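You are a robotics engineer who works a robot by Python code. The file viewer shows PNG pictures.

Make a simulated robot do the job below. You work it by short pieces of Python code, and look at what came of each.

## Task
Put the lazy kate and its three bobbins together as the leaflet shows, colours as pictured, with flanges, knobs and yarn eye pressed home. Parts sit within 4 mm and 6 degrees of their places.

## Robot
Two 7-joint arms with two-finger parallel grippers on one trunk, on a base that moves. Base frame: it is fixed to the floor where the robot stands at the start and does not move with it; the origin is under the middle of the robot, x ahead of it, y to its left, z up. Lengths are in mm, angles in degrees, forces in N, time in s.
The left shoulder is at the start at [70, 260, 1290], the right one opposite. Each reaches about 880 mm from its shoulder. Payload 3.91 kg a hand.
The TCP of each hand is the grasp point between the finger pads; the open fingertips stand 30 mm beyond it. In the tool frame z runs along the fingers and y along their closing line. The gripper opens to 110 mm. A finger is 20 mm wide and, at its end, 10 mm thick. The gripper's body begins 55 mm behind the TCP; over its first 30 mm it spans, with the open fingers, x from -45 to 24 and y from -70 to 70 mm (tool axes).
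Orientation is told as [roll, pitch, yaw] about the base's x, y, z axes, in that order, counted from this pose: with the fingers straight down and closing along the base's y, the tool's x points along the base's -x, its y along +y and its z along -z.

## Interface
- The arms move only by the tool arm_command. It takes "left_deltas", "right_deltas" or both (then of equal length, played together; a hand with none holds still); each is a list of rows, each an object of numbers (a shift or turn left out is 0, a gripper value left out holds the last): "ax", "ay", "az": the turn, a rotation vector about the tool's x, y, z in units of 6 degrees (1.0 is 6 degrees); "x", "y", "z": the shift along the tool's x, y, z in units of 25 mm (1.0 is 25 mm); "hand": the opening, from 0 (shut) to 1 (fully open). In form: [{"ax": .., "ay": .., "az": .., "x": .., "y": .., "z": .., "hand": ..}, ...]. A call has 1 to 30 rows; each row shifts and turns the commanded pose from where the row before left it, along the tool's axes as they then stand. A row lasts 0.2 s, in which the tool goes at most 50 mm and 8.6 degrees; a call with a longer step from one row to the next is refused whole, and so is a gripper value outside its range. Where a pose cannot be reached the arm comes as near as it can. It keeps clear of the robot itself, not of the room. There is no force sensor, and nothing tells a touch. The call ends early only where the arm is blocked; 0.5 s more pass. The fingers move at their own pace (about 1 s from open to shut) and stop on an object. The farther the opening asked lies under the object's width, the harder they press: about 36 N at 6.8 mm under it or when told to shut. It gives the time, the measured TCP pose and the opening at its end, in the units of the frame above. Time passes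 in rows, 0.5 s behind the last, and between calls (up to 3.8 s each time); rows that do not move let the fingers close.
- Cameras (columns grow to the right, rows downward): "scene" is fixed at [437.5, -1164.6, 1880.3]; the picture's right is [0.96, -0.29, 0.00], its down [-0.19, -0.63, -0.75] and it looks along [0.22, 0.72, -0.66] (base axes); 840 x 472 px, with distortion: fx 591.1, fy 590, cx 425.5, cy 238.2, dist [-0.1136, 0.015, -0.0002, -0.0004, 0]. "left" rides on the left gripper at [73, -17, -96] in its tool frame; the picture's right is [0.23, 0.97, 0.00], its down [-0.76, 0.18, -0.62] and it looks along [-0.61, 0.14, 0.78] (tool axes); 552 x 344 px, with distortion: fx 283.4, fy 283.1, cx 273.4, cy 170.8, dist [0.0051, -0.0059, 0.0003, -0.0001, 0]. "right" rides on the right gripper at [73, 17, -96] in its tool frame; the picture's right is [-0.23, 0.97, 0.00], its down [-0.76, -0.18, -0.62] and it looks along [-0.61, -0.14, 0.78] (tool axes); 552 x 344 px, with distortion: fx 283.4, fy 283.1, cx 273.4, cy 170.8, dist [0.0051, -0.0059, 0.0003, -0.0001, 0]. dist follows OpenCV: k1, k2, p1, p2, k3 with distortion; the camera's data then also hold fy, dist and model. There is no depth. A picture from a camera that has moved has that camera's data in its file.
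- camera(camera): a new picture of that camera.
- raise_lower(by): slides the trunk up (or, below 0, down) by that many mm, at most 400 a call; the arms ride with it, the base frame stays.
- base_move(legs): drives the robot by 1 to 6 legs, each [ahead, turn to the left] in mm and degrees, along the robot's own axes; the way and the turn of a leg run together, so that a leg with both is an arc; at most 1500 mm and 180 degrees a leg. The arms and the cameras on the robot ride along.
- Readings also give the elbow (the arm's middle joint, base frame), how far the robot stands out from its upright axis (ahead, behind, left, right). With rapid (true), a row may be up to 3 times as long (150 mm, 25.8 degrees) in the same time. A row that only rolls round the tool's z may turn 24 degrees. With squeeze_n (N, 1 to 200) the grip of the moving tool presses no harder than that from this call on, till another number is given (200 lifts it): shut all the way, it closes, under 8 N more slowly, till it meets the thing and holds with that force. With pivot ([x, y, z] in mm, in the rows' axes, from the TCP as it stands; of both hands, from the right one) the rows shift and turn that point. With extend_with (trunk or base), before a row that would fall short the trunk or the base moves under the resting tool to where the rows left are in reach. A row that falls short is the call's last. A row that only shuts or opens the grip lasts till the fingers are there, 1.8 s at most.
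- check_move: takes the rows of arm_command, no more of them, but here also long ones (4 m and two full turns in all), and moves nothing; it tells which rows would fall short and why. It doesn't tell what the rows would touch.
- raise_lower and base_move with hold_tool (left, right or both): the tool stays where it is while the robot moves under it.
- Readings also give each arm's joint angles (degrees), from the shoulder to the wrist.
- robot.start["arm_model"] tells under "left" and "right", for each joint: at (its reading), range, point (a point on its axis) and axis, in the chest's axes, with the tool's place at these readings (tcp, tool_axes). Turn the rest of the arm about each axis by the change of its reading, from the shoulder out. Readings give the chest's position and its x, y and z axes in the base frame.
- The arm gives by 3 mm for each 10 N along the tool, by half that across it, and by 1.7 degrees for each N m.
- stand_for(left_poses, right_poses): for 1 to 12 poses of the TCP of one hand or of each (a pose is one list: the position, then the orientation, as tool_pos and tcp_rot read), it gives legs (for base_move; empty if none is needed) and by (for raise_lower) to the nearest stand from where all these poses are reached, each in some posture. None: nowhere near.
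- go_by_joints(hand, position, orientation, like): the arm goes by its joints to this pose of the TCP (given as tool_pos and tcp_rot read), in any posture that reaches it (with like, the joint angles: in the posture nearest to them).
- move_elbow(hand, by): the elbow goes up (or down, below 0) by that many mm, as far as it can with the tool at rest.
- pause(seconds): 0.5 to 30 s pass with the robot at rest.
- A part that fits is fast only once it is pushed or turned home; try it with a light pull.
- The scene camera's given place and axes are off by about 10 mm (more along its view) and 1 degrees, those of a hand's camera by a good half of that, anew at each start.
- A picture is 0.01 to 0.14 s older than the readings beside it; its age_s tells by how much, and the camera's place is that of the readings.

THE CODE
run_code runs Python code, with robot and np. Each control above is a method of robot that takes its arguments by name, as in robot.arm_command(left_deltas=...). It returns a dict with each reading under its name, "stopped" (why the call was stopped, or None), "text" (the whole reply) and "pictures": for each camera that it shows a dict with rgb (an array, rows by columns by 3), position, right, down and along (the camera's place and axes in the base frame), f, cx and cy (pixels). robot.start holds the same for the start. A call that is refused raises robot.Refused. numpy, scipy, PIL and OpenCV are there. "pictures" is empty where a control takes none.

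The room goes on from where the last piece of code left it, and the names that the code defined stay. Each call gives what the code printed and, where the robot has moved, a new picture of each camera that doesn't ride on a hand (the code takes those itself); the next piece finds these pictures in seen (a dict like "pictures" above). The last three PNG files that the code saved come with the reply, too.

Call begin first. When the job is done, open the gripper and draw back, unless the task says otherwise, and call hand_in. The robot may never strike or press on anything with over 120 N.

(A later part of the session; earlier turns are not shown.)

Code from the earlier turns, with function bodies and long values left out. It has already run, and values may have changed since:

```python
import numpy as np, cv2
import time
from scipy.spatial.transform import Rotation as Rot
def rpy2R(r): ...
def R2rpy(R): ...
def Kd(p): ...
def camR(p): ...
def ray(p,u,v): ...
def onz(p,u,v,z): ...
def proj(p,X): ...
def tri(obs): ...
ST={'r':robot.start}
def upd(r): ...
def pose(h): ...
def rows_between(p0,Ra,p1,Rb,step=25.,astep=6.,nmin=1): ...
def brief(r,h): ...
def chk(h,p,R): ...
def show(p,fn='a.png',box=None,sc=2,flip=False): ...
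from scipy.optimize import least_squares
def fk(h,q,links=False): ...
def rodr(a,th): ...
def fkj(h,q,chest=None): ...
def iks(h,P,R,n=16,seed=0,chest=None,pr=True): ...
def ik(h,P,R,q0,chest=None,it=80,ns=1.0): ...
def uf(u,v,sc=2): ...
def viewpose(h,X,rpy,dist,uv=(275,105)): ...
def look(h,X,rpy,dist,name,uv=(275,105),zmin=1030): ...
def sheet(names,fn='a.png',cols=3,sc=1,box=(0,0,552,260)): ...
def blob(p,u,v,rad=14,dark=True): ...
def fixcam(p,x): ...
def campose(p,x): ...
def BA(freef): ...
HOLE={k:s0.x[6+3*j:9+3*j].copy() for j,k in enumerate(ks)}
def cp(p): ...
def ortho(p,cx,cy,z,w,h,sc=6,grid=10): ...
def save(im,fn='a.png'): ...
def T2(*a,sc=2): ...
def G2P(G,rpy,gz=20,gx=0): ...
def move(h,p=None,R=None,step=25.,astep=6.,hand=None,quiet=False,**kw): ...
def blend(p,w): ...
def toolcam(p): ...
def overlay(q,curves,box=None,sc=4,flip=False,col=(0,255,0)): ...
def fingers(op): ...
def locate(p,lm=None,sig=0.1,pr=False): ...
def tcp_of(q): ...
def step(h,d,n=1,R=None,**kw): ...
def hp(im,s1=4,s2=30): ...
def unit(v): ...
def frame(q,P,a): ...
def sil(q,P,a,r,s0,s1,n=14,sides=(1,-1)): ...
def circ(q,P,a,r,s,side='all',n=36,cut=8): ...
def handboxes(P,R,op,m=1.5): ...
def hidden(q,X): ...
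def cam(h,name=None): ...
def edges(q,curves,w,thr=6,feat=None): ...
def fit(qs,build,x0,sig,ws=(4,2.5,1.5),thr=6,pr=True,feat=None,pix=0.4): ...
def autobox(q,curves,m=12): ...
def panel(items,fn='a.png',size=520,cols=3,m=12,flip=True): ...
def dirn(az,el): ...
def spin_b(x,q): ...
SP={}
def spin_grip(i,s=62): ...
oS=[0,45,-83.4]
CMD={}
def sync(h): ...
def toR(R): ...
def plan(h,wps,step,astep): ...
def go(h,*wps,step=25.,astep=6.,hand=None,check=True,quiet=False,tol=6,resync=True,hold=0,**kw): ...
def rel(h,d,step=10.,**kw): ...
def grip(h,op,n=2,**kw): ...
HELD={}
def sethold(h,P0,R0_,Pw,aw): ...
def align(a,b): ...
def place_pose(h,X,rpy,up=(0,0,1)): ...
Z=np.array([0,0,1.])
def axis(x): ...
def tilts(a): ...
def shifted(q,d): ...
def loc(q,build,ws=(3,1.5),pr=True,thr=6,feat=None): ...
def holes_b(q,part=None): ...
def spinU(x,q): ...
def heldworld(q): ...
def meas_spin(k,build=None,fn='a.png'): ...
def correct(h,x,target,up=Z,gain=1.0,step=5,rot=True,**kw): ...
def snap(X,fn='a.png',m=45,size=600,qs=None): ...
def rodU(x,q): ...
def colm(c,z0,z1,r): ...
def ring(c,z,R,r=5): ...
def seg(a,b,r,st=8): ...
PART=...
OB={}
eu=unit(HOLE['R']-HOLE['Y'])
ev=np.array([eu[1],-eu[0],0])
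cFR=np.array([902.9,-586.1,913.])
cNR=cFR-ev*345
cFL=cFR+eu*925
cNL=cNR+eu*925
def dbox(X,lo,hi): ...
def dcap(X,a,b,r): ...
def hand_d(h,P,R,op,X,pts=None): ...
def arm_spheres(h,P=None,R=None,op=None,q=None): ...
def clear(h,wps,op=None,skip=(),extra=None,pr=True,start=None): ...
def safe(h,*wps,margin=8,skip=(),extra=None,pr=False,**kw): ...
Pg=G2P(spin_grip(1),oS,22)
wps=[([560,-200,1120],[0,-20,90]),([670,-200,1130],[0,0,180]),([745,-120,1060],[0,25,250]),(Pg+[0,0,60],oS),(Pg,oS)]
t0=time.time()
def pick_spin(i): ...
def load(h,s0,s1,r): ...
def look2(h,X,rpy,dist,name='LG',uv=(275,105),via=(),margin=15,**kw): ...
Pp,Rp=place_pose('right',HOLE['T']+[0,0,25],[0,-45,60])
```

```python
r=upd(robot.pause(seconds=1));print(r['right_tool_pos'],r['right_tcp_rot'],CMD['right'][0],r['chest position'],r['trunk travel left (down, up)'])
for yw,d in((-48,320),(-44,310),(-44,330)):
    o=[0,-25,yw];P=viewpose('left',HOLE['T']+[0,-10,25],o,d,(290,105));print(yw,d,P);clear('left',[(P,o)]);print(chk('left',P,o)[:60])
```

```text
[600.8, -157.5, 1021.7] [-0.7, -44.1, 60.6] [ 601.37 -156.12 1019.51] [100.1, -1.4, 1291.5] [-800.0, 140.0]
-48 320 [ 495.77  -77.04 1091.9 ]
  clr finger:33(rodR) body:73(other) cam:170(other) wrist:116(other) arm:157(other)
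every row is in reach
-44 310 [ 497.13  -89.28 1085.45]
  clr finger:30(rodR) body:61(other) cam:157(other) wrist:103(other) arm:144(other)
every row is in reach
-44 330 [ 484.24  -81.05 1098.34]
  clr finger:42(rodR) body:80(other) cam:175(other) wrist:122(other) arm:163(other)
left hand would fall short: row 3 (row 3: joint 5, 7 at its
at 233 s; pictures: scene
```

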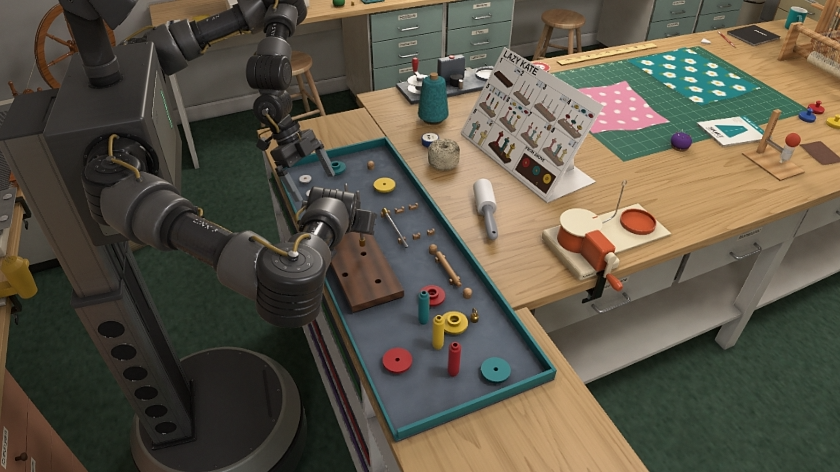

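```python
look2('left',HOLE['T']+[0,-10,25],[0,-25,-48],315,uv=(290,105))
sync('right');r=rel('right',[0,0,-17],hold=2)
x,qr,ql=meas_spin('T',fn='b.png')
r=correct('right',x,HOLE['T']+[0,0,4],hold=2)
x,qr,ql=meas_spin('T')
```

```text
left t 234.5 [ 496.7  -80.4 1090.8] err [-2.14 -1.08  2.13] [ -0.1 -25.4 -47.9] op 110.1 q [ 112   -5 -102  121  -61  -14  168] elb [ 519  201 1421]
right t 235.8 [ 600.8 -156.  1005.9] err [0.54 1.11 1.28] [ -0.8 -44.1  60.5] op 6.9 q [ 80  51 -98 122 -34 -17  87] elb [ 429 -533 1243]
loc right [-0.07  0.12 -1.07 -0.    0.    0.  ] n 18 mad 0.10
loc left [-3.01  4.1  -0.01 -0.46  0.    0.01] n 90 mad 0.43
pred [-1.08  0.03 10.14  0.08  0.28]
fit [ 609.43 -141.69  926.05   -0.46    0.19] sd [0.09 0.1  0.15 0.19 0.14] n [63, 84] mad 0.29
offset [-0.12  2.24 10.29 -0.46  0.19]
right t 236.7 [ 602.8 -159.2  999.7] err [1.79 0.42 1.35] [ -0.1 -44.   60.2] op 6.9 q [ 80  51 -98 120 -34 -16  86] elb [ 429 -535 1238]
loc right [-0.28  0.51 -0.66 -0.    0.01  0.01] n 18 mad 0.15
loc left [-2.36  1.39  0.1  -0.02  0.02  0.02] n 90 mad 0.42
pred [-0.47 -2.49  3.8   0.56  0.15]
fit [ 609.61 -144.8   920.      0.25    0.69] sd [0.1  0.11 0.14 0.21 0.15] n [63, 87] mad 0.28
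offset [ 0.06 -0.87  4.25  0.25  0.69]
at 237 s; pictures: scene, b.png, a.png
```

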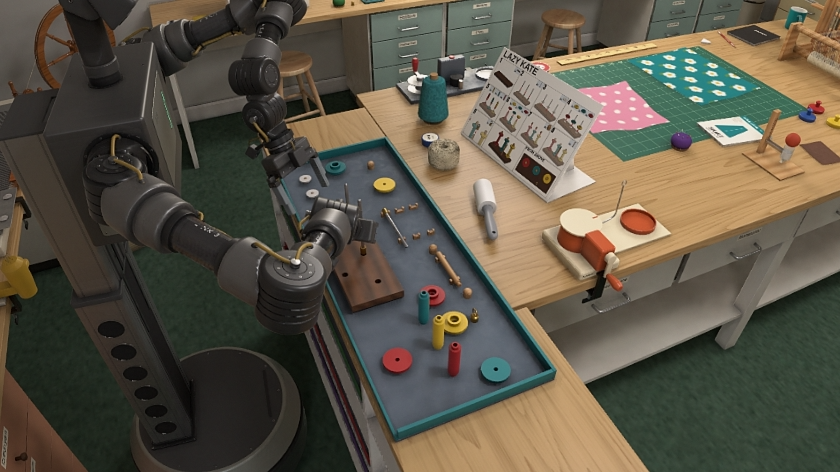

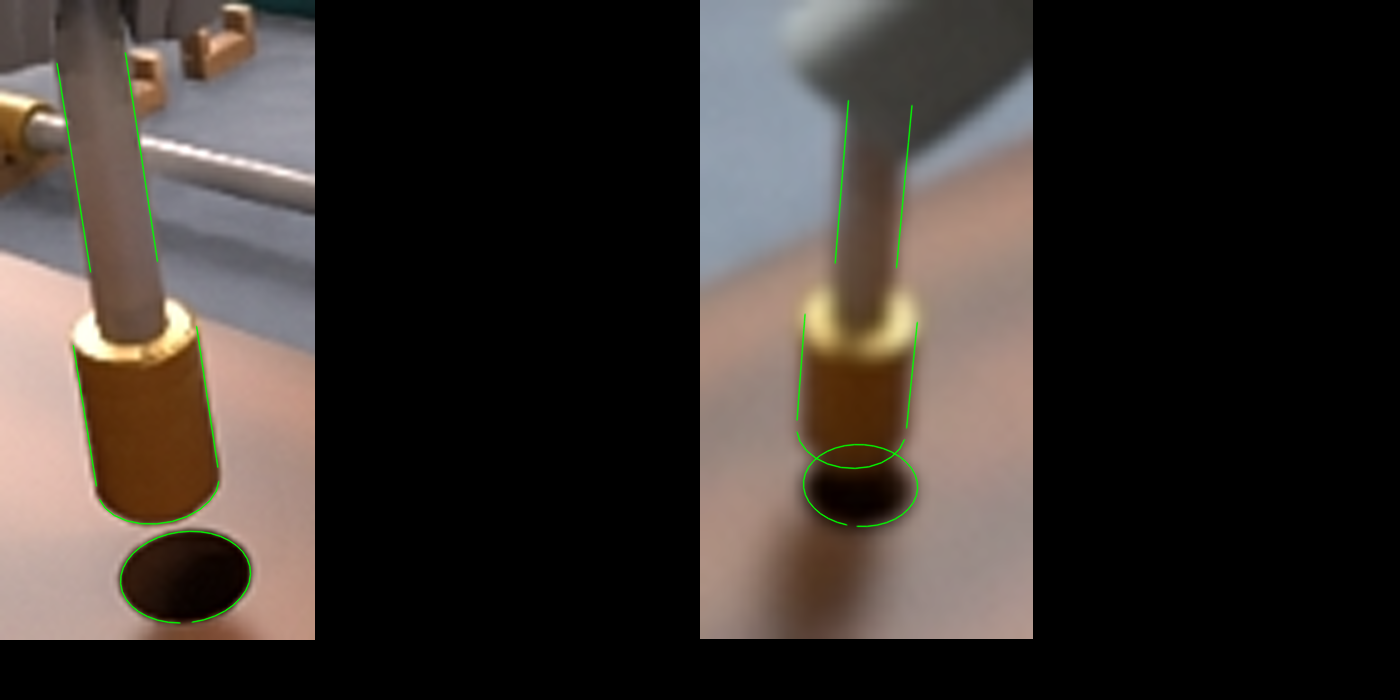

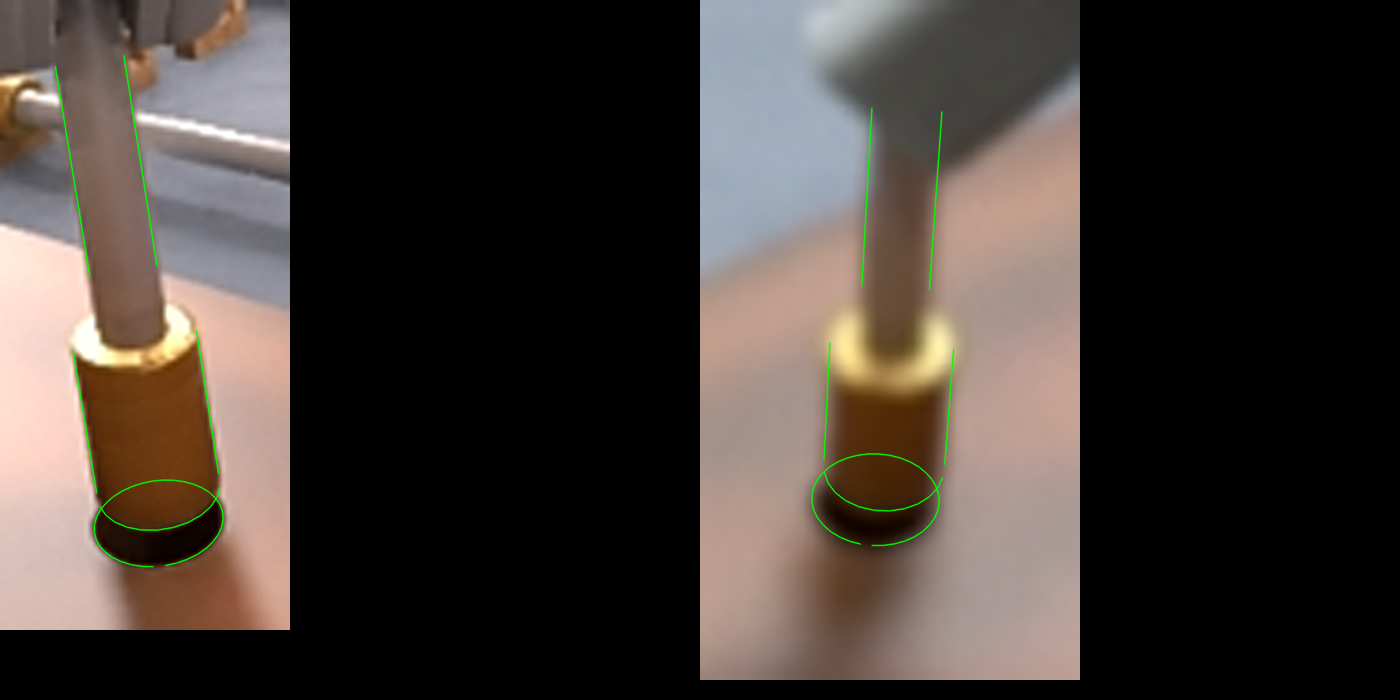

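```python
def loc(q,build,ws=(3,1.5),pr=True,thr=6,feat=None):
    d=np.zeros(7);sig=np.array([.6,.6,.6,.06,.06,.06,1.])
    for w in ws:
        b=shifted(q,d);C=build(b);X=np.vstack(C);e,N,ok=edges(b,C,w,thr,feat)
        s=least_squares(lambda d:np.r_[((((proj(shifted(q,d),X)-e)*N).sum(1)+d[6])[ok])/.5,d/sig],d,loss='cauchy',f_scale=max(1,w/2),x_scale=sig) if ok.sum()<1 else least_squares(lambda d:np.r_[np.arcsinh((((proj(shifted(q,d),X)-e)*N).sum(1)+d[6])[ok]/.5),d/sig],d,x_scale=sig);d=s.x
    if pr: print('loc',q['h'],d,'n',ok.sum(),'mad %.2f'%np.median(np.abs(s.fun[:-7])*.5))
    return shifted(q,d)
x,qr,ql=meas_spin('T')
r=correct('right',x,HOLE['T']+[0,0,2.5],gain=0.7,hold=1)
x,qr,ql=meas_spin('T')
```

```text
loc right [-0.57  0.09 -0.41 -0.01  0.02  0.01  0.3 ] n 18 mad 0.04
loc left [-0.92  0.32 -0.44  0.02  0.05  0.   -0.55] n 90 mad 0.08
pred [-0.78 -2.92  4.02  0.56  0.16]
fit [ 609.8  -144.59  919.79   -0.53   -0.35] sd [0.11 0.12 0.14 0.2  0.15] n [61, 75] mad 0.27
offset [ 0.25 -0.66  4.04 -0.53 -0.35]
right t 237.3 [ 601.6 -157.3  997.4] err [0.05 1.38 0.42] [  0.5 -43.3  59.7] op 6.9 q [ 80  50 -98 120 -34 -16  87] elb [ 431 -530 1239]
loc right [ 0.47 -0.17  0.2   0.   -0.01 -0.01  0.36] n 18 mad 0.03
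loc left [-0.78  0.33 -0.36  0.04  0.03 -0.01 -0.51] n 90 mad 0.14
pred [-1.32 -2.74  2.57  1.26  0.55]
fit [ 609.41 -144.2   915.33    0.33   -0.01] sd [0.11 0.1  0.12 0.26 0.18] n [63, 84] mad 0.26
offset [-0.14 -0.27 -0.42  0.33 -0.01]
at 237 s; pictures: scene, a.png
```

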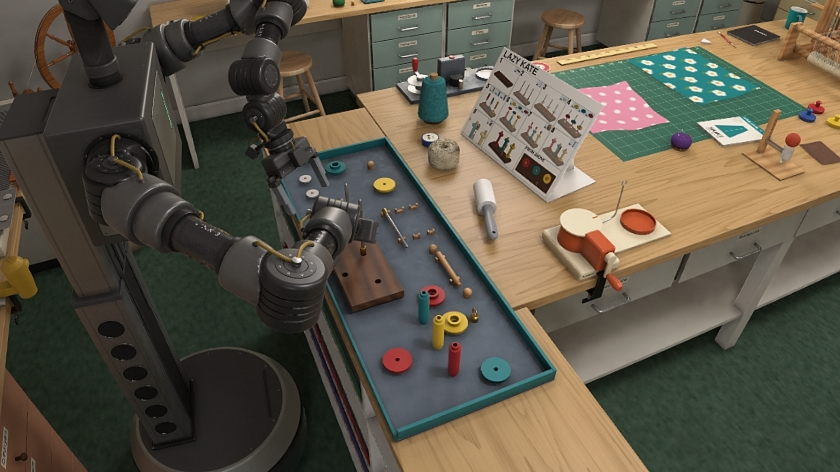

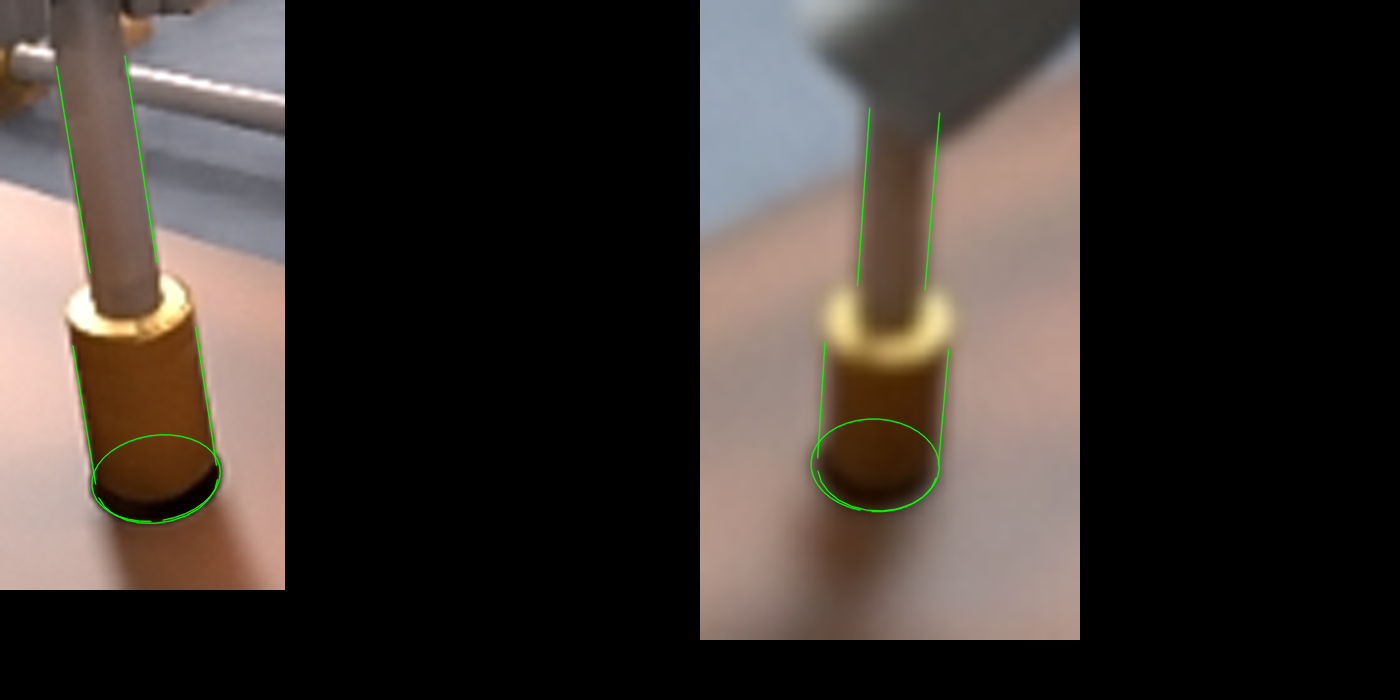

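```python
def zerr(h): return pose(h)[0][2]-CMD[h][0][2]
def push(h,dist,chunk=6,st=1.5,lim=3.0,X=None,m=30):
    e0=zerr(h);done=0;ims=[]
    while done<dist-1e-6:
        d=min(chunk,dist-done);rel(h,[0,0,-d],step=st,tol=25);done+=d
        if X is not None: ims.append(snap(X,None,m,400))
        if zerr(h)-e0>lim: break
    print('pushed',done,'lag %.1f'%(zerr(h)-e0))
    if ims:
        ims=ims[-6:]
        if len(ims)%2: ims.append(np.zeros_like(ims[0]))
        save(np.vstack([np.hstack(ims[i:i+2]) for i in range(0,len(ims),2)]))
    return done,zerr(h)-e0
push('right',25,X=HOLE['T']+[0,0,10])
```

```text
right t 238.3 [ 602.4 -156.9  991.5] err [0.85 1.78 0.52] [  0.5 -43.4  59.7] op 6.9 q [ 79  50 -98 120 -34 -16  86] elb [ 429 -533 1235]
right t 239.4 [ 602.  -156.7  985.9] err [0.45 1.98 0.92] [  0.5 -43.7  59.7] op 6.9 q [ 78  50 -99 119 -32 -16  85] elb [ 428 -533 1234]
right t 241.1 [ 601.9 -157.4  978.2] err [ 0.35  1.28 -0.78] [  0.2 -43.5  59.8] op 6.9 q [  77   50 -100  118  -31  -17   84] elb [ 429 -529 1230]
right t 242.2 [ 601.3 -158.4  976.9] err [-0.25  0.28  3.92] [ -0.1 -43.7  60. ] op 6.9 q [  77   50 -100  118  -31  -17   83] elb [ 429 -531 1224]
pushed 24 lag 3.5
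at 242 s; pictures: scene, a.png
```

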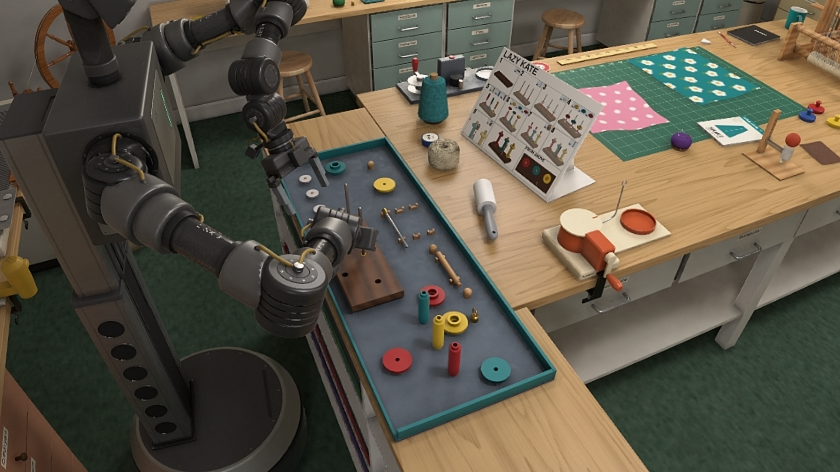

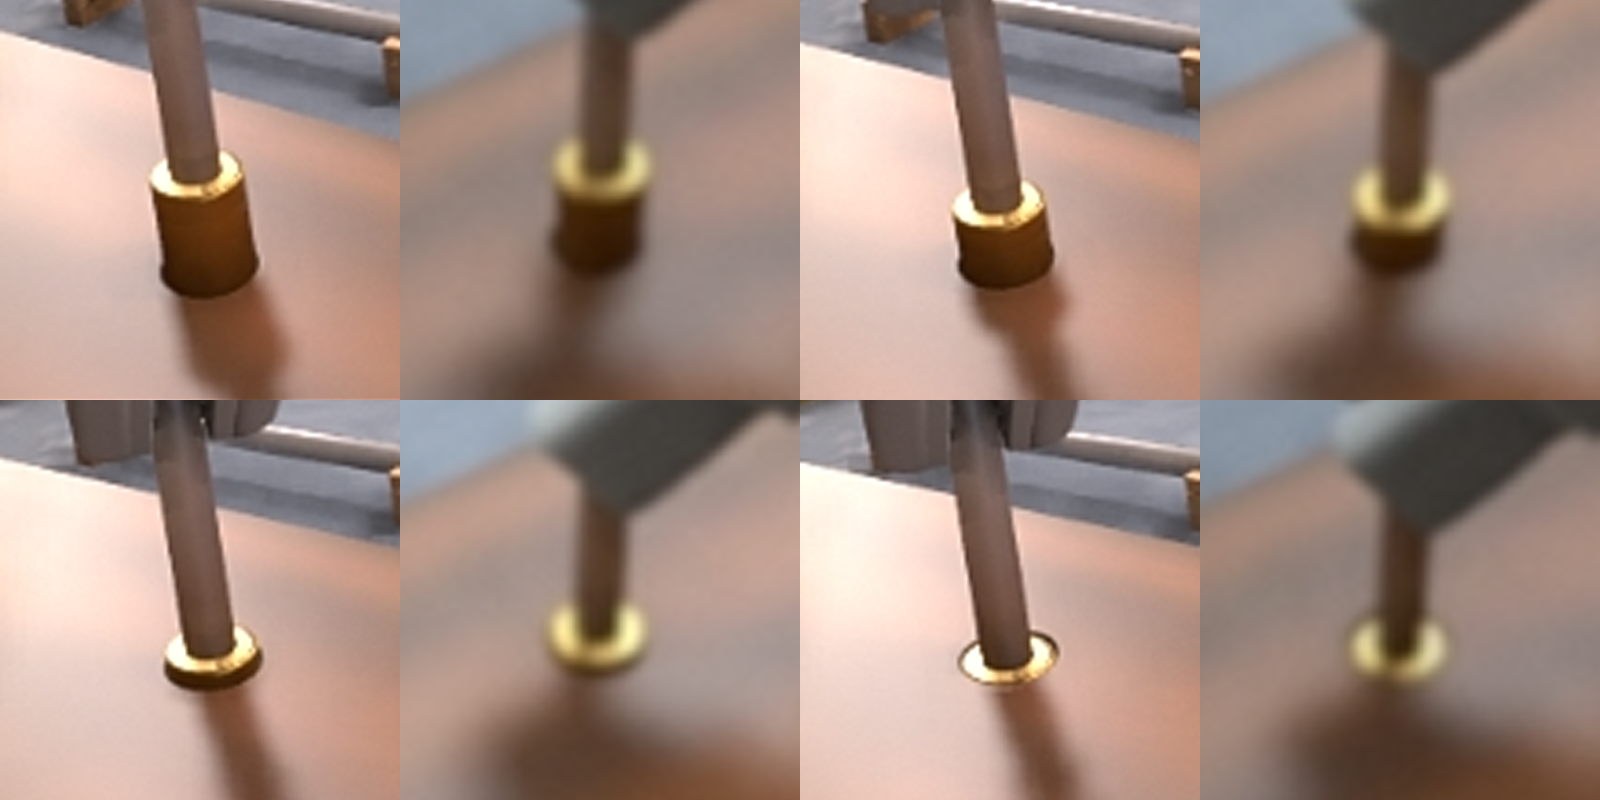

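```python
def backoff(h,d=50,up=10,op=30):
    grip(h,op);sync(h);P,R=CMD[h];b=-R[:,2].copy();b[2]=0;b=unit(b)
    return go(h,(P+b*d+[0,0,up],None),step=12)
rel('right',[0,0,-2.5],step=1.25,tol=25);rel('right',[0,0,5.5],step=3,tol=25)
backoff('right');FREE=['Y','P'];OB['rodT']=colm(HOLE['T'],916,1057,4)
qr=cp(cam('right'));ql=cp(cam('left'))
x=fit([qr,ql],rodU,[*HOLE['T'],0,0],[1,1,.01,1,1]);print(x[:3]-HOLE['T'])
safe('left',([490,40,1110],[0,-20,-55]),step=30)
Pg=G2P(spin_grip(0),oS,22)
wps=[([570,-260,1130],[0,-20,90]),([680,-230,1140],[0,0,180]),([735,-130,1080],[0,25,250]),(Pg+[0,0,60],oS),(Pg,oS)]
clear('right',wps,26,skip=['sp0'])
```

```text
right t 242.8 [ 601.1 -158.5  976.7] err [-0.45  0.18  6.22] [ -0.2 -44.   60. ] op 6.9 q [ 76  50 -99 118 -30 -17  83] elb [ 426 -532 1223]
right t 243.5 [ 601.6 -158.5  976.9] err [0.05 0.18 0.92] [  0.2 -43.8  59.9] op 6.9 q [ 77  50 -99 118 -31 -17  83] elb [ 425 -531 1225]
right opening 29.9 None
right t 246.3 [ 577.4 -199.9  986.7] err [1.6  1.84 0.36] [  0.3 -43.8  59.9] op 29.9 q [ 77  58 -99 124 -31 -14  81] elb [ 384 -566 1235]
fit [ 609.47 -144.17  915.75    0.15   -0.06] sd [0.19 0.16 0.01 0.17 0.14] n [49, 73] mad 0.23
[-0.08 -0.24 -0.  ]
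left t 247.8 [ 490.6   39.3 1109.6] err [ 0.6 -0.7 -0.4] [ -0.1 -20.1 -54.8] op 110.1 q [ 114   14 -102  135  -61   -6  156] elb [ 514  323 1438]
  clr finger:39(rodT) body:70(rodT) cam:104(kate) wrist:111(rodT) arm:150(rodT)
  clr finger:90(rodT) body:140(rodT) cam:218(coreT) wrist:192(rodT) arm:233(rodT)
  clr finger:83(rodT) body:68(rodT) cam:197(rodT) wrist:131(rodT) arm:165(rodT)
  clr finger:62(kate) body:33(rodT) cam:121(rodT) wrist:57(rodT) arm:74(rodT)
  clr finger:41(kate) body:11(kate) cam:110(rodT) wrist:55(rodT) arm:57(rodT)
at 248 s; pictures: scene
```

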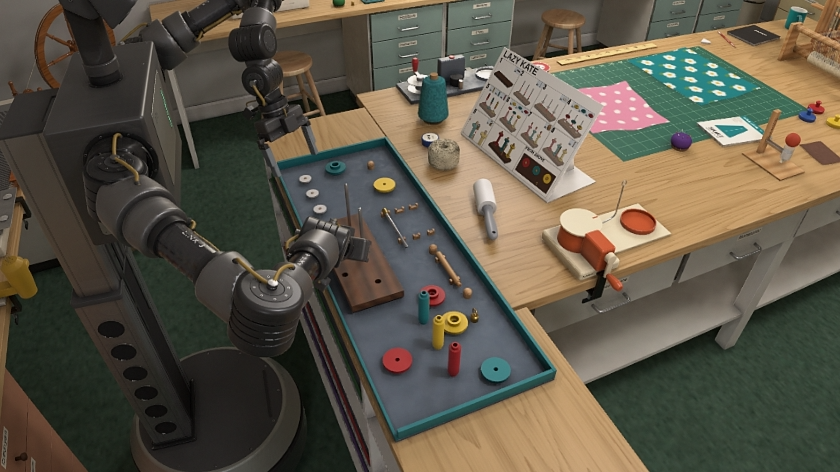

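```python
oS=[0,42,-83.4];Pg=G2P(spin_grip(0),oS,22)
wps=[([570,-260,1130],[0,-20,90]),([680,-230,1140],[0,0,180]),([735,-130,1080],[0,25,250]),(Pg+[0,0,60],oS),(Pg,oS)]
r=safe('right',*wps[:4],step=30,astep=8,hand=26)
clear('right',wps[4:],26,skip=['sp0'])
pick_spin(0)
```

```text
right t 255.3 [712.2 -55.6 977.3] err [ 0.9  -2.62 -1.45] [ -0.5  42.  -83.8] op 25.8 q [  92   19 -121   73  -23   34 -115] elb [ 535 -356 1287]
  clr finger:41(kate) body:15(kate) cam:111(rodR) wrist:54(rodT) arm:54(rodT)
right t 256.4 [711.7 -52.4 928.8] err [ 0.4   0.58 -1.95] [  0.   41.9 -83.5] op 25.8 q [  87   16 -123   68  -20   33 -117] elb [ 540 -345 1252]
fit [701.31  21.94 901.56 -83.19   0.78   3.88   6.89] sd [0.1  0.19 0.3  0.09 0.3  0.05 0.05] n [54] mad 0.09
lateral [-1.4  -0.16 -0.  ]
right t 257.1 [712.4 -54.  920.8] err [ 1.94 -0.92  2.05] [  0.1  41.9 -83.6] op 25.8 q [  86   16 -123   67  -20   34 -118] elb [ 537 -341 1244]
right opening 7.0 None
[0.46 0.15 2.19] [  0.01  41.81 -83.09]
right t 259.2 [713.4 -52.6 935.1] err [2.94 0.48 1.35] [  0.   41.8 -83. ] op 7.0 q [  87   16 -123   68  -21   34 -118] elb [ 539 -340 1256]
right t 260.3 [712.8 -53.7 979.7] err [ 2.34 -0.62  0.95] [  0.   41.8 -83.1] op 7.0 q [  92   18 -121   73  -23   34 -115] elb [ 539 -354 1288]
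fit [701.98  23.44 901.56 -83.45   0.72   3.11   6.9 ] sd [0.17 0.25 0.49 0.17 0.31 0.09 0.05] n [38] mad 0.36
held [44.4  -0.55 65.71] [-0.74 -0.01 -0.67]
at 260 s; pictures: scene, a.png
```

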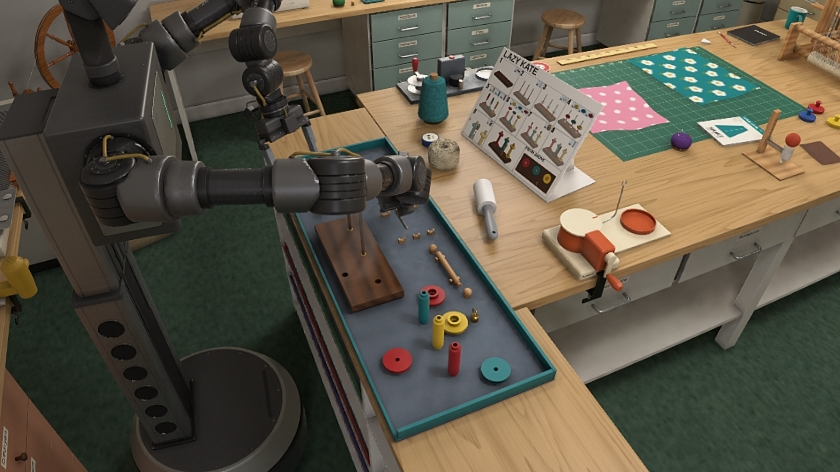

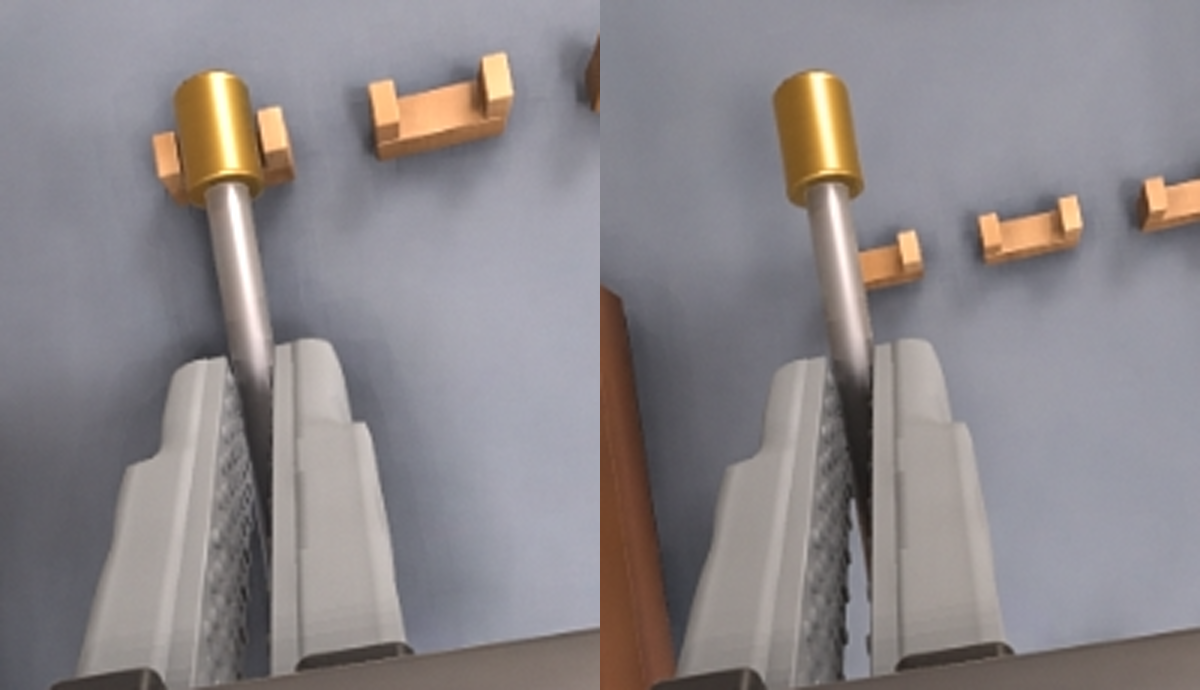

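```python
def sync(h,g=None):
    p=cam(h);P,R=tcp_of(cp(p))
    if g is None: g=0.35 if (h in CMD and np.linalg.norm(CMD[h][0]-P)<3.5 and Rot.from_matrix(CMD[h][1]@R.T).magnitude()<0.02) else 1
    if g<1: P=CMD[h][0]+g*(P-CMD[h][0]);R=Rot.from_matrix([CMD[h][1],R]).mean([1-g,g]).as_matrix()
    CMD[h]=[P,R]
Pp,Rp=place_pose('right',HOLE['Y']+[0,0,25],[0,-47,55])
r=safe('right',([735,-130,1130],[0,20,250]),([710,-250,1150],[0,0,170]),([640,-320,1130],[0,-15,90]),(Pp+[0,0,50],Rp),(Pp,Rp),step=30,astep=8,extra=load('right',0,160,7),pr=True,hold=3)
for yw,d in((-55,320),(-50,320),(-55,340)):
    o=[0,-27,yw];P=viewpose('left',HOLE['Y']+[0,-5,25],o,d,(290,105));print(yw,d,P);clear('left',[([480,-60,1120],o),(P,o)]);print(chk('left',P,o)[:90])
```

```text
clr finger:78(kate) body:35(rodT) cam:130(rodT) wrist:62(rodT) arm:83(rodT) load:76(knobB)
  clr finger:114(rodT) body:118(rodT) cam:237(rodT) wrist:179(rodT) arm:216(rodT) load:118(rodT)
  clr finger:126(coreT) body:166(rodT) cam:220(coreY) wrist:219(rodT) arm:258(rodT) load:77(coreT)
  clr finger:79(rodT) body:117(coreT) cam:157(rim) wrist:170(coreT) arm:204(coreT) load:68(kate)
  clr finger:74(kate) body:77(coreT) cam:107(rim) wrist:133(coreT) arm:166(coreT) load:18(kate)
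right t 269.0 [ 611.5 -262.  1018.3] err [ 2.1  -3.4   0.63] [ -0.7 -48.2  55.5] op 7.0 q [  84   66 -103  119  -26   -6   79] elb [ 349 -594 1262]
-55 320 [ 514.65 -154.09 1087.11]
  clr finger:63(rodR) body:139(rodR) cam:224(rodR) wrist:189(rodR) arm:230(rodR)
  clr finger:28(rodT) body:90(other) cam:169(rodR) wrist:134(other) arm:174(other)
every row is in reach
-50 320 [ 506.83 -163.74 1087.11]
  clr finger:66(rodR) body:142(rodR) cam:228(rodR) wrist:190(rodR) arm:232(rodR)
  clr finger:36(rodT) body:85(other) cam:182(other) wrist:129(other) arm:169(other)
every row is in reach
-55 340 [ 503.32 -143.19 1099.46]
  clr finger:63(rodR) body:139(rodR) cam:224(rodR) wrist:189(rodR) arm:230(rodR)
  clr finger:46(rodT) body:103(rodR) cam:184(rodR) wrist:153(other) arm:193(other)
every row is in reach
at 269 s; pictures: scene
```

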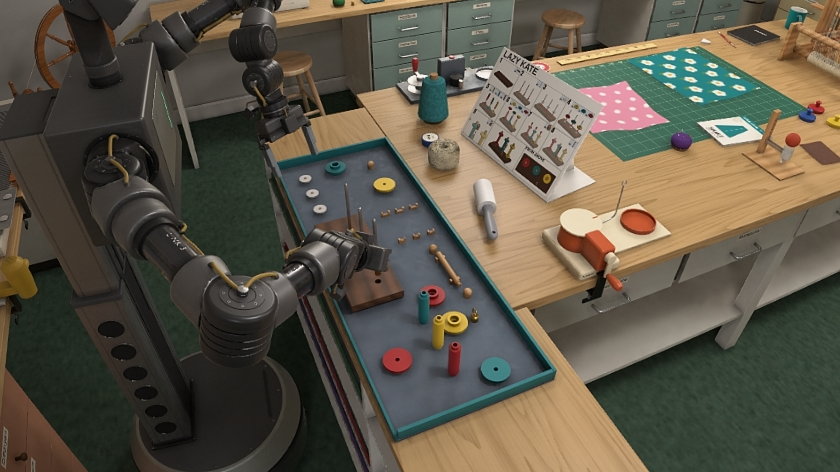

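```python
look2('left',HOLE['Y']+[0,-5,25],[0,-27,-50],320,uv=(290,105),via=[([480,-60,1120],[0,-27,-52])])
sync('right',1);r=go('right',(Pp-[0,0,15],Rp),step=8,hold=2)
x,qr,ql=meas_spin('Y',fn='b.png')
r=correct('right',x,HOLE['Y']+[0,0,4.5],hold=2,rot=np.hypot(*x[3:5])>0.7)
x,qr,ql=meas_spin('Y')
```

```text
left t 271.1 [ 506.1 -161.7 1087.5] err [-0.73  2.04  0.39] [ -0.2 -26.9 -49.9] op 110.1 q [ 110  -15 -102  106  -59  -11  161] elb [ 504  132 1410]
right t 272.9 [ 609.8 -257.2 1003.6] err [0.4  1.4  0.93] [ -0.5 -48.3  55.4] op 7.0 q [  81   65 -104  118  -24   -7   78] elb [ 354 -594 1256]
loc right [ 0.28 -0.23  0.03 -0.   -0.01 -0.01  0.12] n 16 mad 0.08
loc left [-1.    0.29 -0.8   0.03  0.06  0.   -0.45] n 54 mad 0.06
pred [ 0.57  0.98  9.94 -0.14 -0.18]
fit [ 621.34 -242.28  926.88   -0.31    0.25] sd [0.1  0.1  0.16 0.26 0.22] n [61, 85] mad 0.30
offset [ 0.14  1.25 11.18 -0.31  0.25]
right t 274.5 [ 611.6 -257.3  996.6] err [2.35 2.55 0.6 ] [ -0.6 -48.1  55.5] op 7.0 q [  80   65 -104  118  -23   -7   77] elb [ 355 -591 1249]
loc right [ 0.09 -0.9  -0.97 -0.03  0.01 -0.02 -0.09] n 18 mad 0.07
loc left [-0.98  0.34 -0.72  0.03  0.06 -0.01 -0.42] n 54 mad 0.05
pred [ 1.68  0.54  2.84 -0.1  -0.04]
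fit [ 621.9  -243.21  920.07   -0.07    0.16] sd [0.09 0.09 0.14 0.2  0.16] n [61, 83] mad 0.22
offset [ 0.71  0.33  4.36 -0.07  0.16]
at 274 s; pictures: scene, b.png, a.png
```

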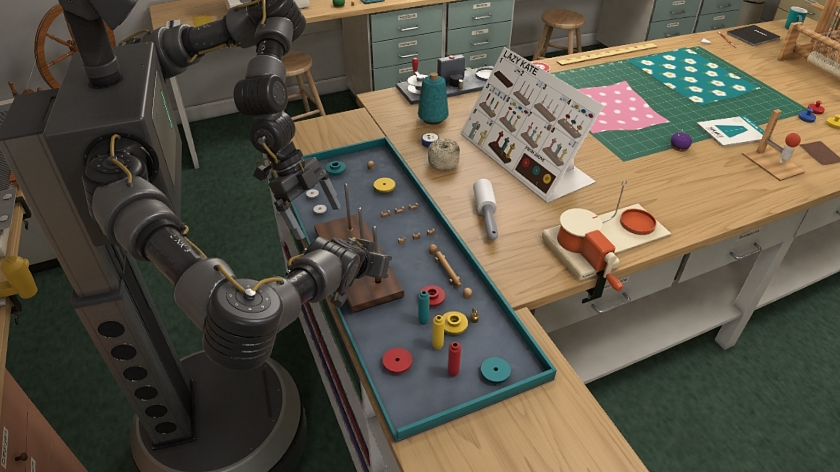

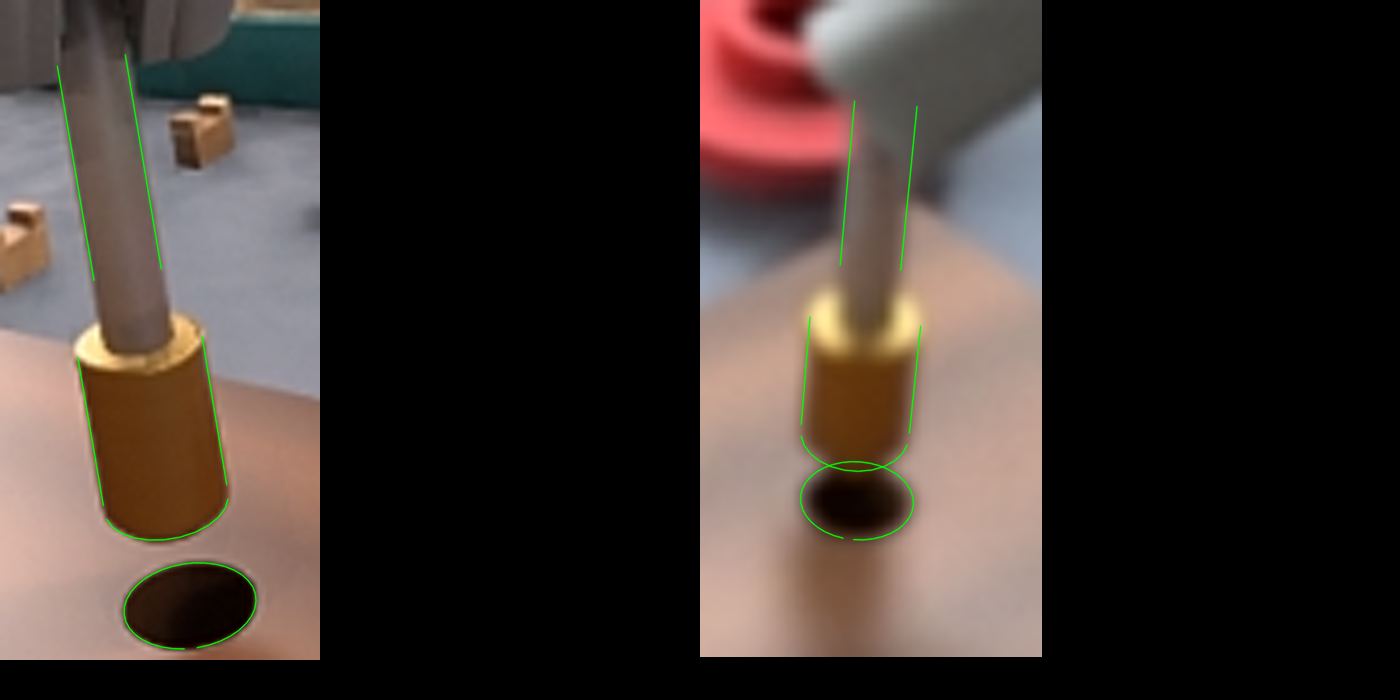

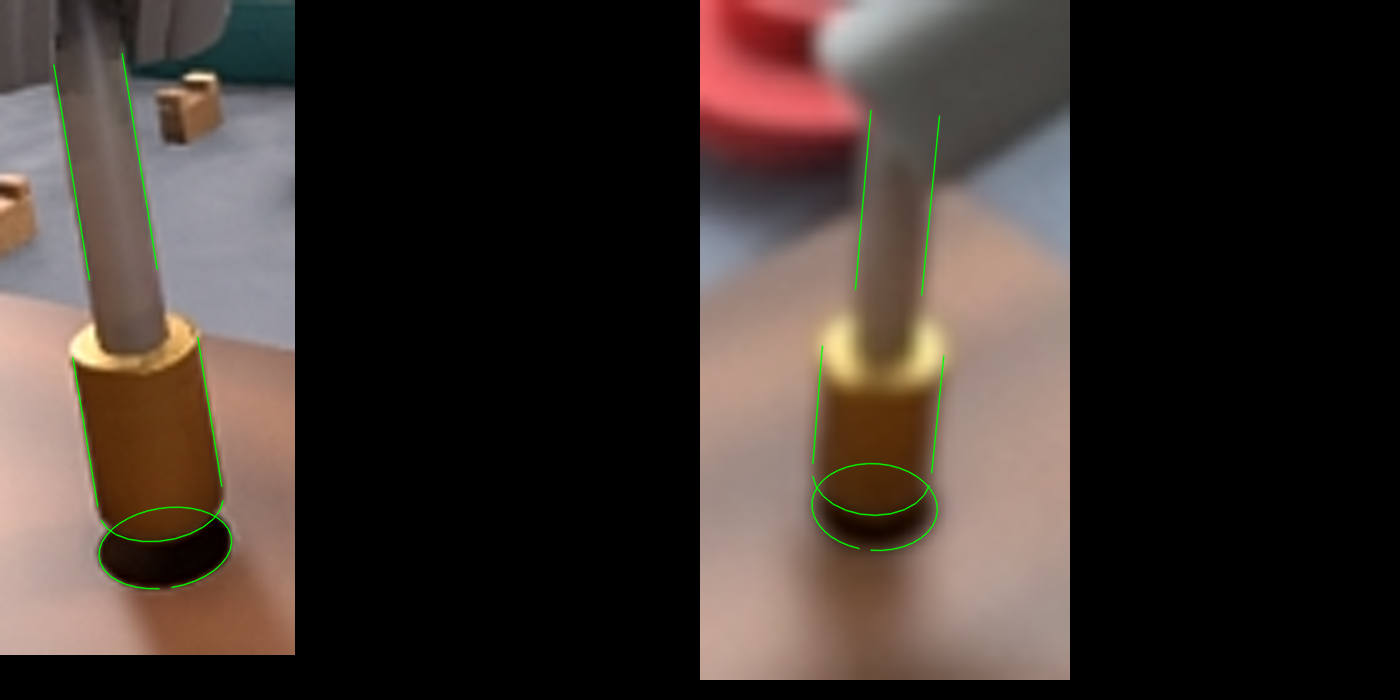

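```python
rel('right',[-0.5,-0.3,-2],step=2)
push('right',27,X=HOLE['Y']+[0,0,10],lim=4.5)
```

```text
right t 275.1 [ 610.5 -258.7  995. ] err [1.75 1.45 1.  ] [ -0.6 -48.1  55.5] op 7.0 q [  80   65 -104  118  -23   -7   76] elb [ 351 -591 1250]
right t 276.3 [ 609.6 -257.4  988.4] err [0.85 2.75 0.4 ] [ -0.6 -48.1  55.6] op 7.0 q [  79   65 -104  117  -22   -7   76] elb [ 354 -589 1246]
right t 277.4 [ 610.  -259.2  982.1] err [1.25 0.95 0.1 ] [ -0.6 -48.1  55.6] op 7.0 q [  78   64 -104  117  -22   -7   75] elb [ 358 -588 1244]
right t 278.6 [ 611.2 -257.8  976. ] err [2.45 2.35 0.  ] [ -0.6 -48.   55.4] op 7.0 q [  78   64 -104  116  -21   -7   74] elb [ 358 -586 1240]
right t 279.7 [ 611.1 -257.9  973.4] err [2.35 2.25 3.4 ] [ -0.7 -48.   55.6] op 7.0 q [  77   64 -104  116  -20   -7   74] elb [ 358 -587 1238]
right t 280.3 [ 610.7 -258.1  973.2] err [1.95 2.05 6.2 ] [ -1.  -48.4  55.7] op 7.0 q [  76   64 -104  116  -20   -7   74] elb [ 352 -587 1235]
pushed 27 lag 5.2
at 280 s; pictures: scene, a.png
```

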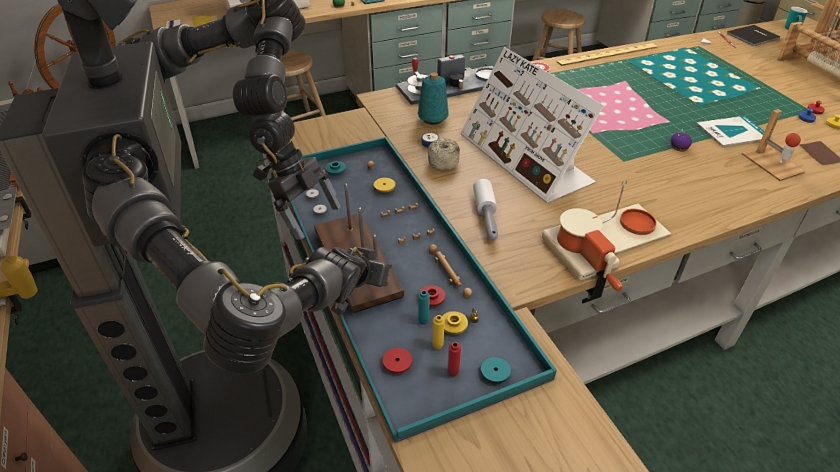

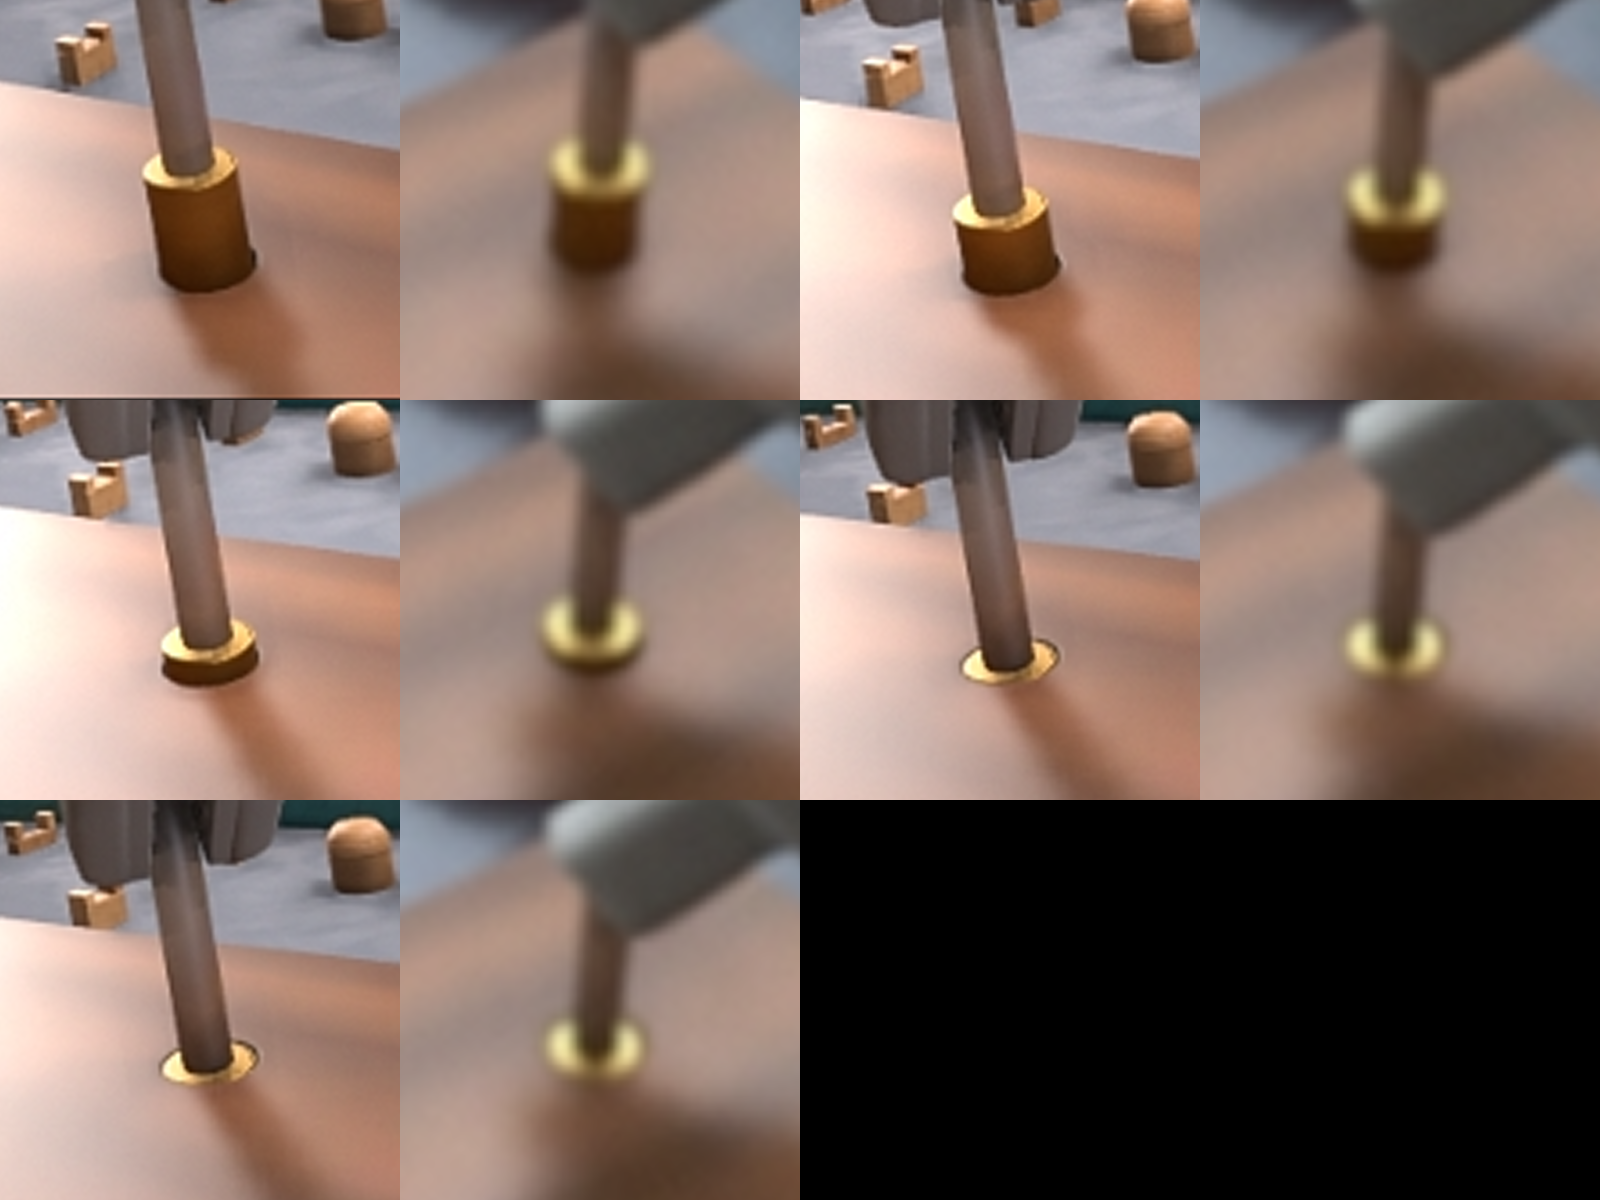

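```python
rel('right',[0,0,5],step=3,tol=25);backoff('right');FREE=['P'];OB['rodY']=colm(HOLE['Y'],916,1057,4)
qr=cp(cam('right'));ql=cp(cam('left'))
x=fit([qr,ql],rodU,[*HOLE['Y'],0,0],[1,1,.01,1,1]);print(x[:3]-HOLE['Y'])
safe('left',([480,-40,1130],[0,-22,-55]),([490,250,1150],[0,-15,-60]),step=35)
def washer_m(x,q):
    P=np.array(x[:3]);return circ(q,P,Z,x[3],0)+circ(q,P,Z,x[3],-x[4],'near',24,25)+circ(q,P,Z,x[5],0,'all',16)
items=[]
WS={}
for k,ns in(('w1',['W1','W3','C12','C6','C2']),('w2',['W1','W3','C6','C5']),('w3',['W1','W2','W3'])):
    qs=[cp(n) for n in ns];WS[k]=fit(qs,washer_m,[*PART[k],898.8,18,4,4.6],[2,2,2,2,1,1],ws=(3,2,1.2))
    if k=='w1': items+=[(q,washer_m(WS[k],q)) for q in qs[:3]]
def up_m(x,q):
    P=np.array(x[:3]);return circ(q,P,Z,x[3],0,'all',48)+circ(q,P,Z,x[3],-x[4],'near',36,25)+circ(q,P,Z,x[5],0,'all',16)
UP={}
for k,ns in(('upY',['W2','W3','S1','C4','C11']),('upR',['P3','P4','P5','C10','R1']),('upT',['P3','P6','R1'])):
    qs=[cp(n) for n in ns];UP[k]=fit(qs,up_m,[*PART[k],902.6,32,7,4.6],[2,2,2,2,2,1],ws=(4,2,1.2))
    if k=='upY': items+=[(q,up_m(UP[k],q)) for q in qs[:3]]
panel(items,m=8)
```

```text
right t 281.0 [ 611.1 -258.4  973.5] err [2.35 1.75 1.5 ] [ -0.6 -48.   55.4] op 7.0 q [  77   64 -104  116  -21   -7   74] elb [ 356 -587 1240]
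right opening 30.0 None
right t 283.8 [ 582.6 -299.1  982.8] err [2.24 1.2  0.16] [ -0.6 -48.   55.4] op 30.0 q [  77   72 -103  119  -22   -3   71] elb [ 312 -612 1247]
fit [ 621.45 -243.8   915.71    0.18   -0.  ] sd [0.17 0.15 0.01 0.16 0.14] n [49, 69] mad 0.25
[ 0.26 -0.27 -0.  ]
left t 287.5 [ 488.9  250.6 1149.5] err [-1.1  0.6 -0.5] [  0.3 -15.  -59.8] op 110.1 q [ 122   52 -104  142  -69   14  123] elb [ 389  538 1425]
fit [540.55  79.77 899.56  17.09   3.83   4.3 ] sd [0.06 0.09 0.08 0.05 0.1  0.06] n [60, 64, 62, 60, 52] mad 0.21
fit [532.21 154.76 899.22  17.2    3.88   4.23] sd [0.07 0.13 0.09 0.06 0.12 0.09] n [62, 62, 56, 56] mad 0.14
fit [523.08 230.59 898.86  17.33   3.96   4.48] sd [0.1  0.19 0.14 0.08 0.14 0.13] n [60, 64, 63] mad 0.21
fit [731.77 132.66 902.57  30.06   6.91   4.26] sd [0.05 0.08 0.07 0.05 0.12 0.08] n [79, 54, 82, 70, 81] mad 0.20
fit [ 607.93 -459.16  904.02   29.98    6.41    4.31] sd [0.06 0.05 0.11 0.04 0.21 0.07] n [81, 81, 80, 80, 49] mad 0.21
fit [ 791.61 -541.14  903.05   29.87    0.47    4.09] sd [0.14 0.12 0.17 0.09 0.71 0.18] n [17, 59, 73] mad 0.21
at 288 s; pictures: scene, a.png
```

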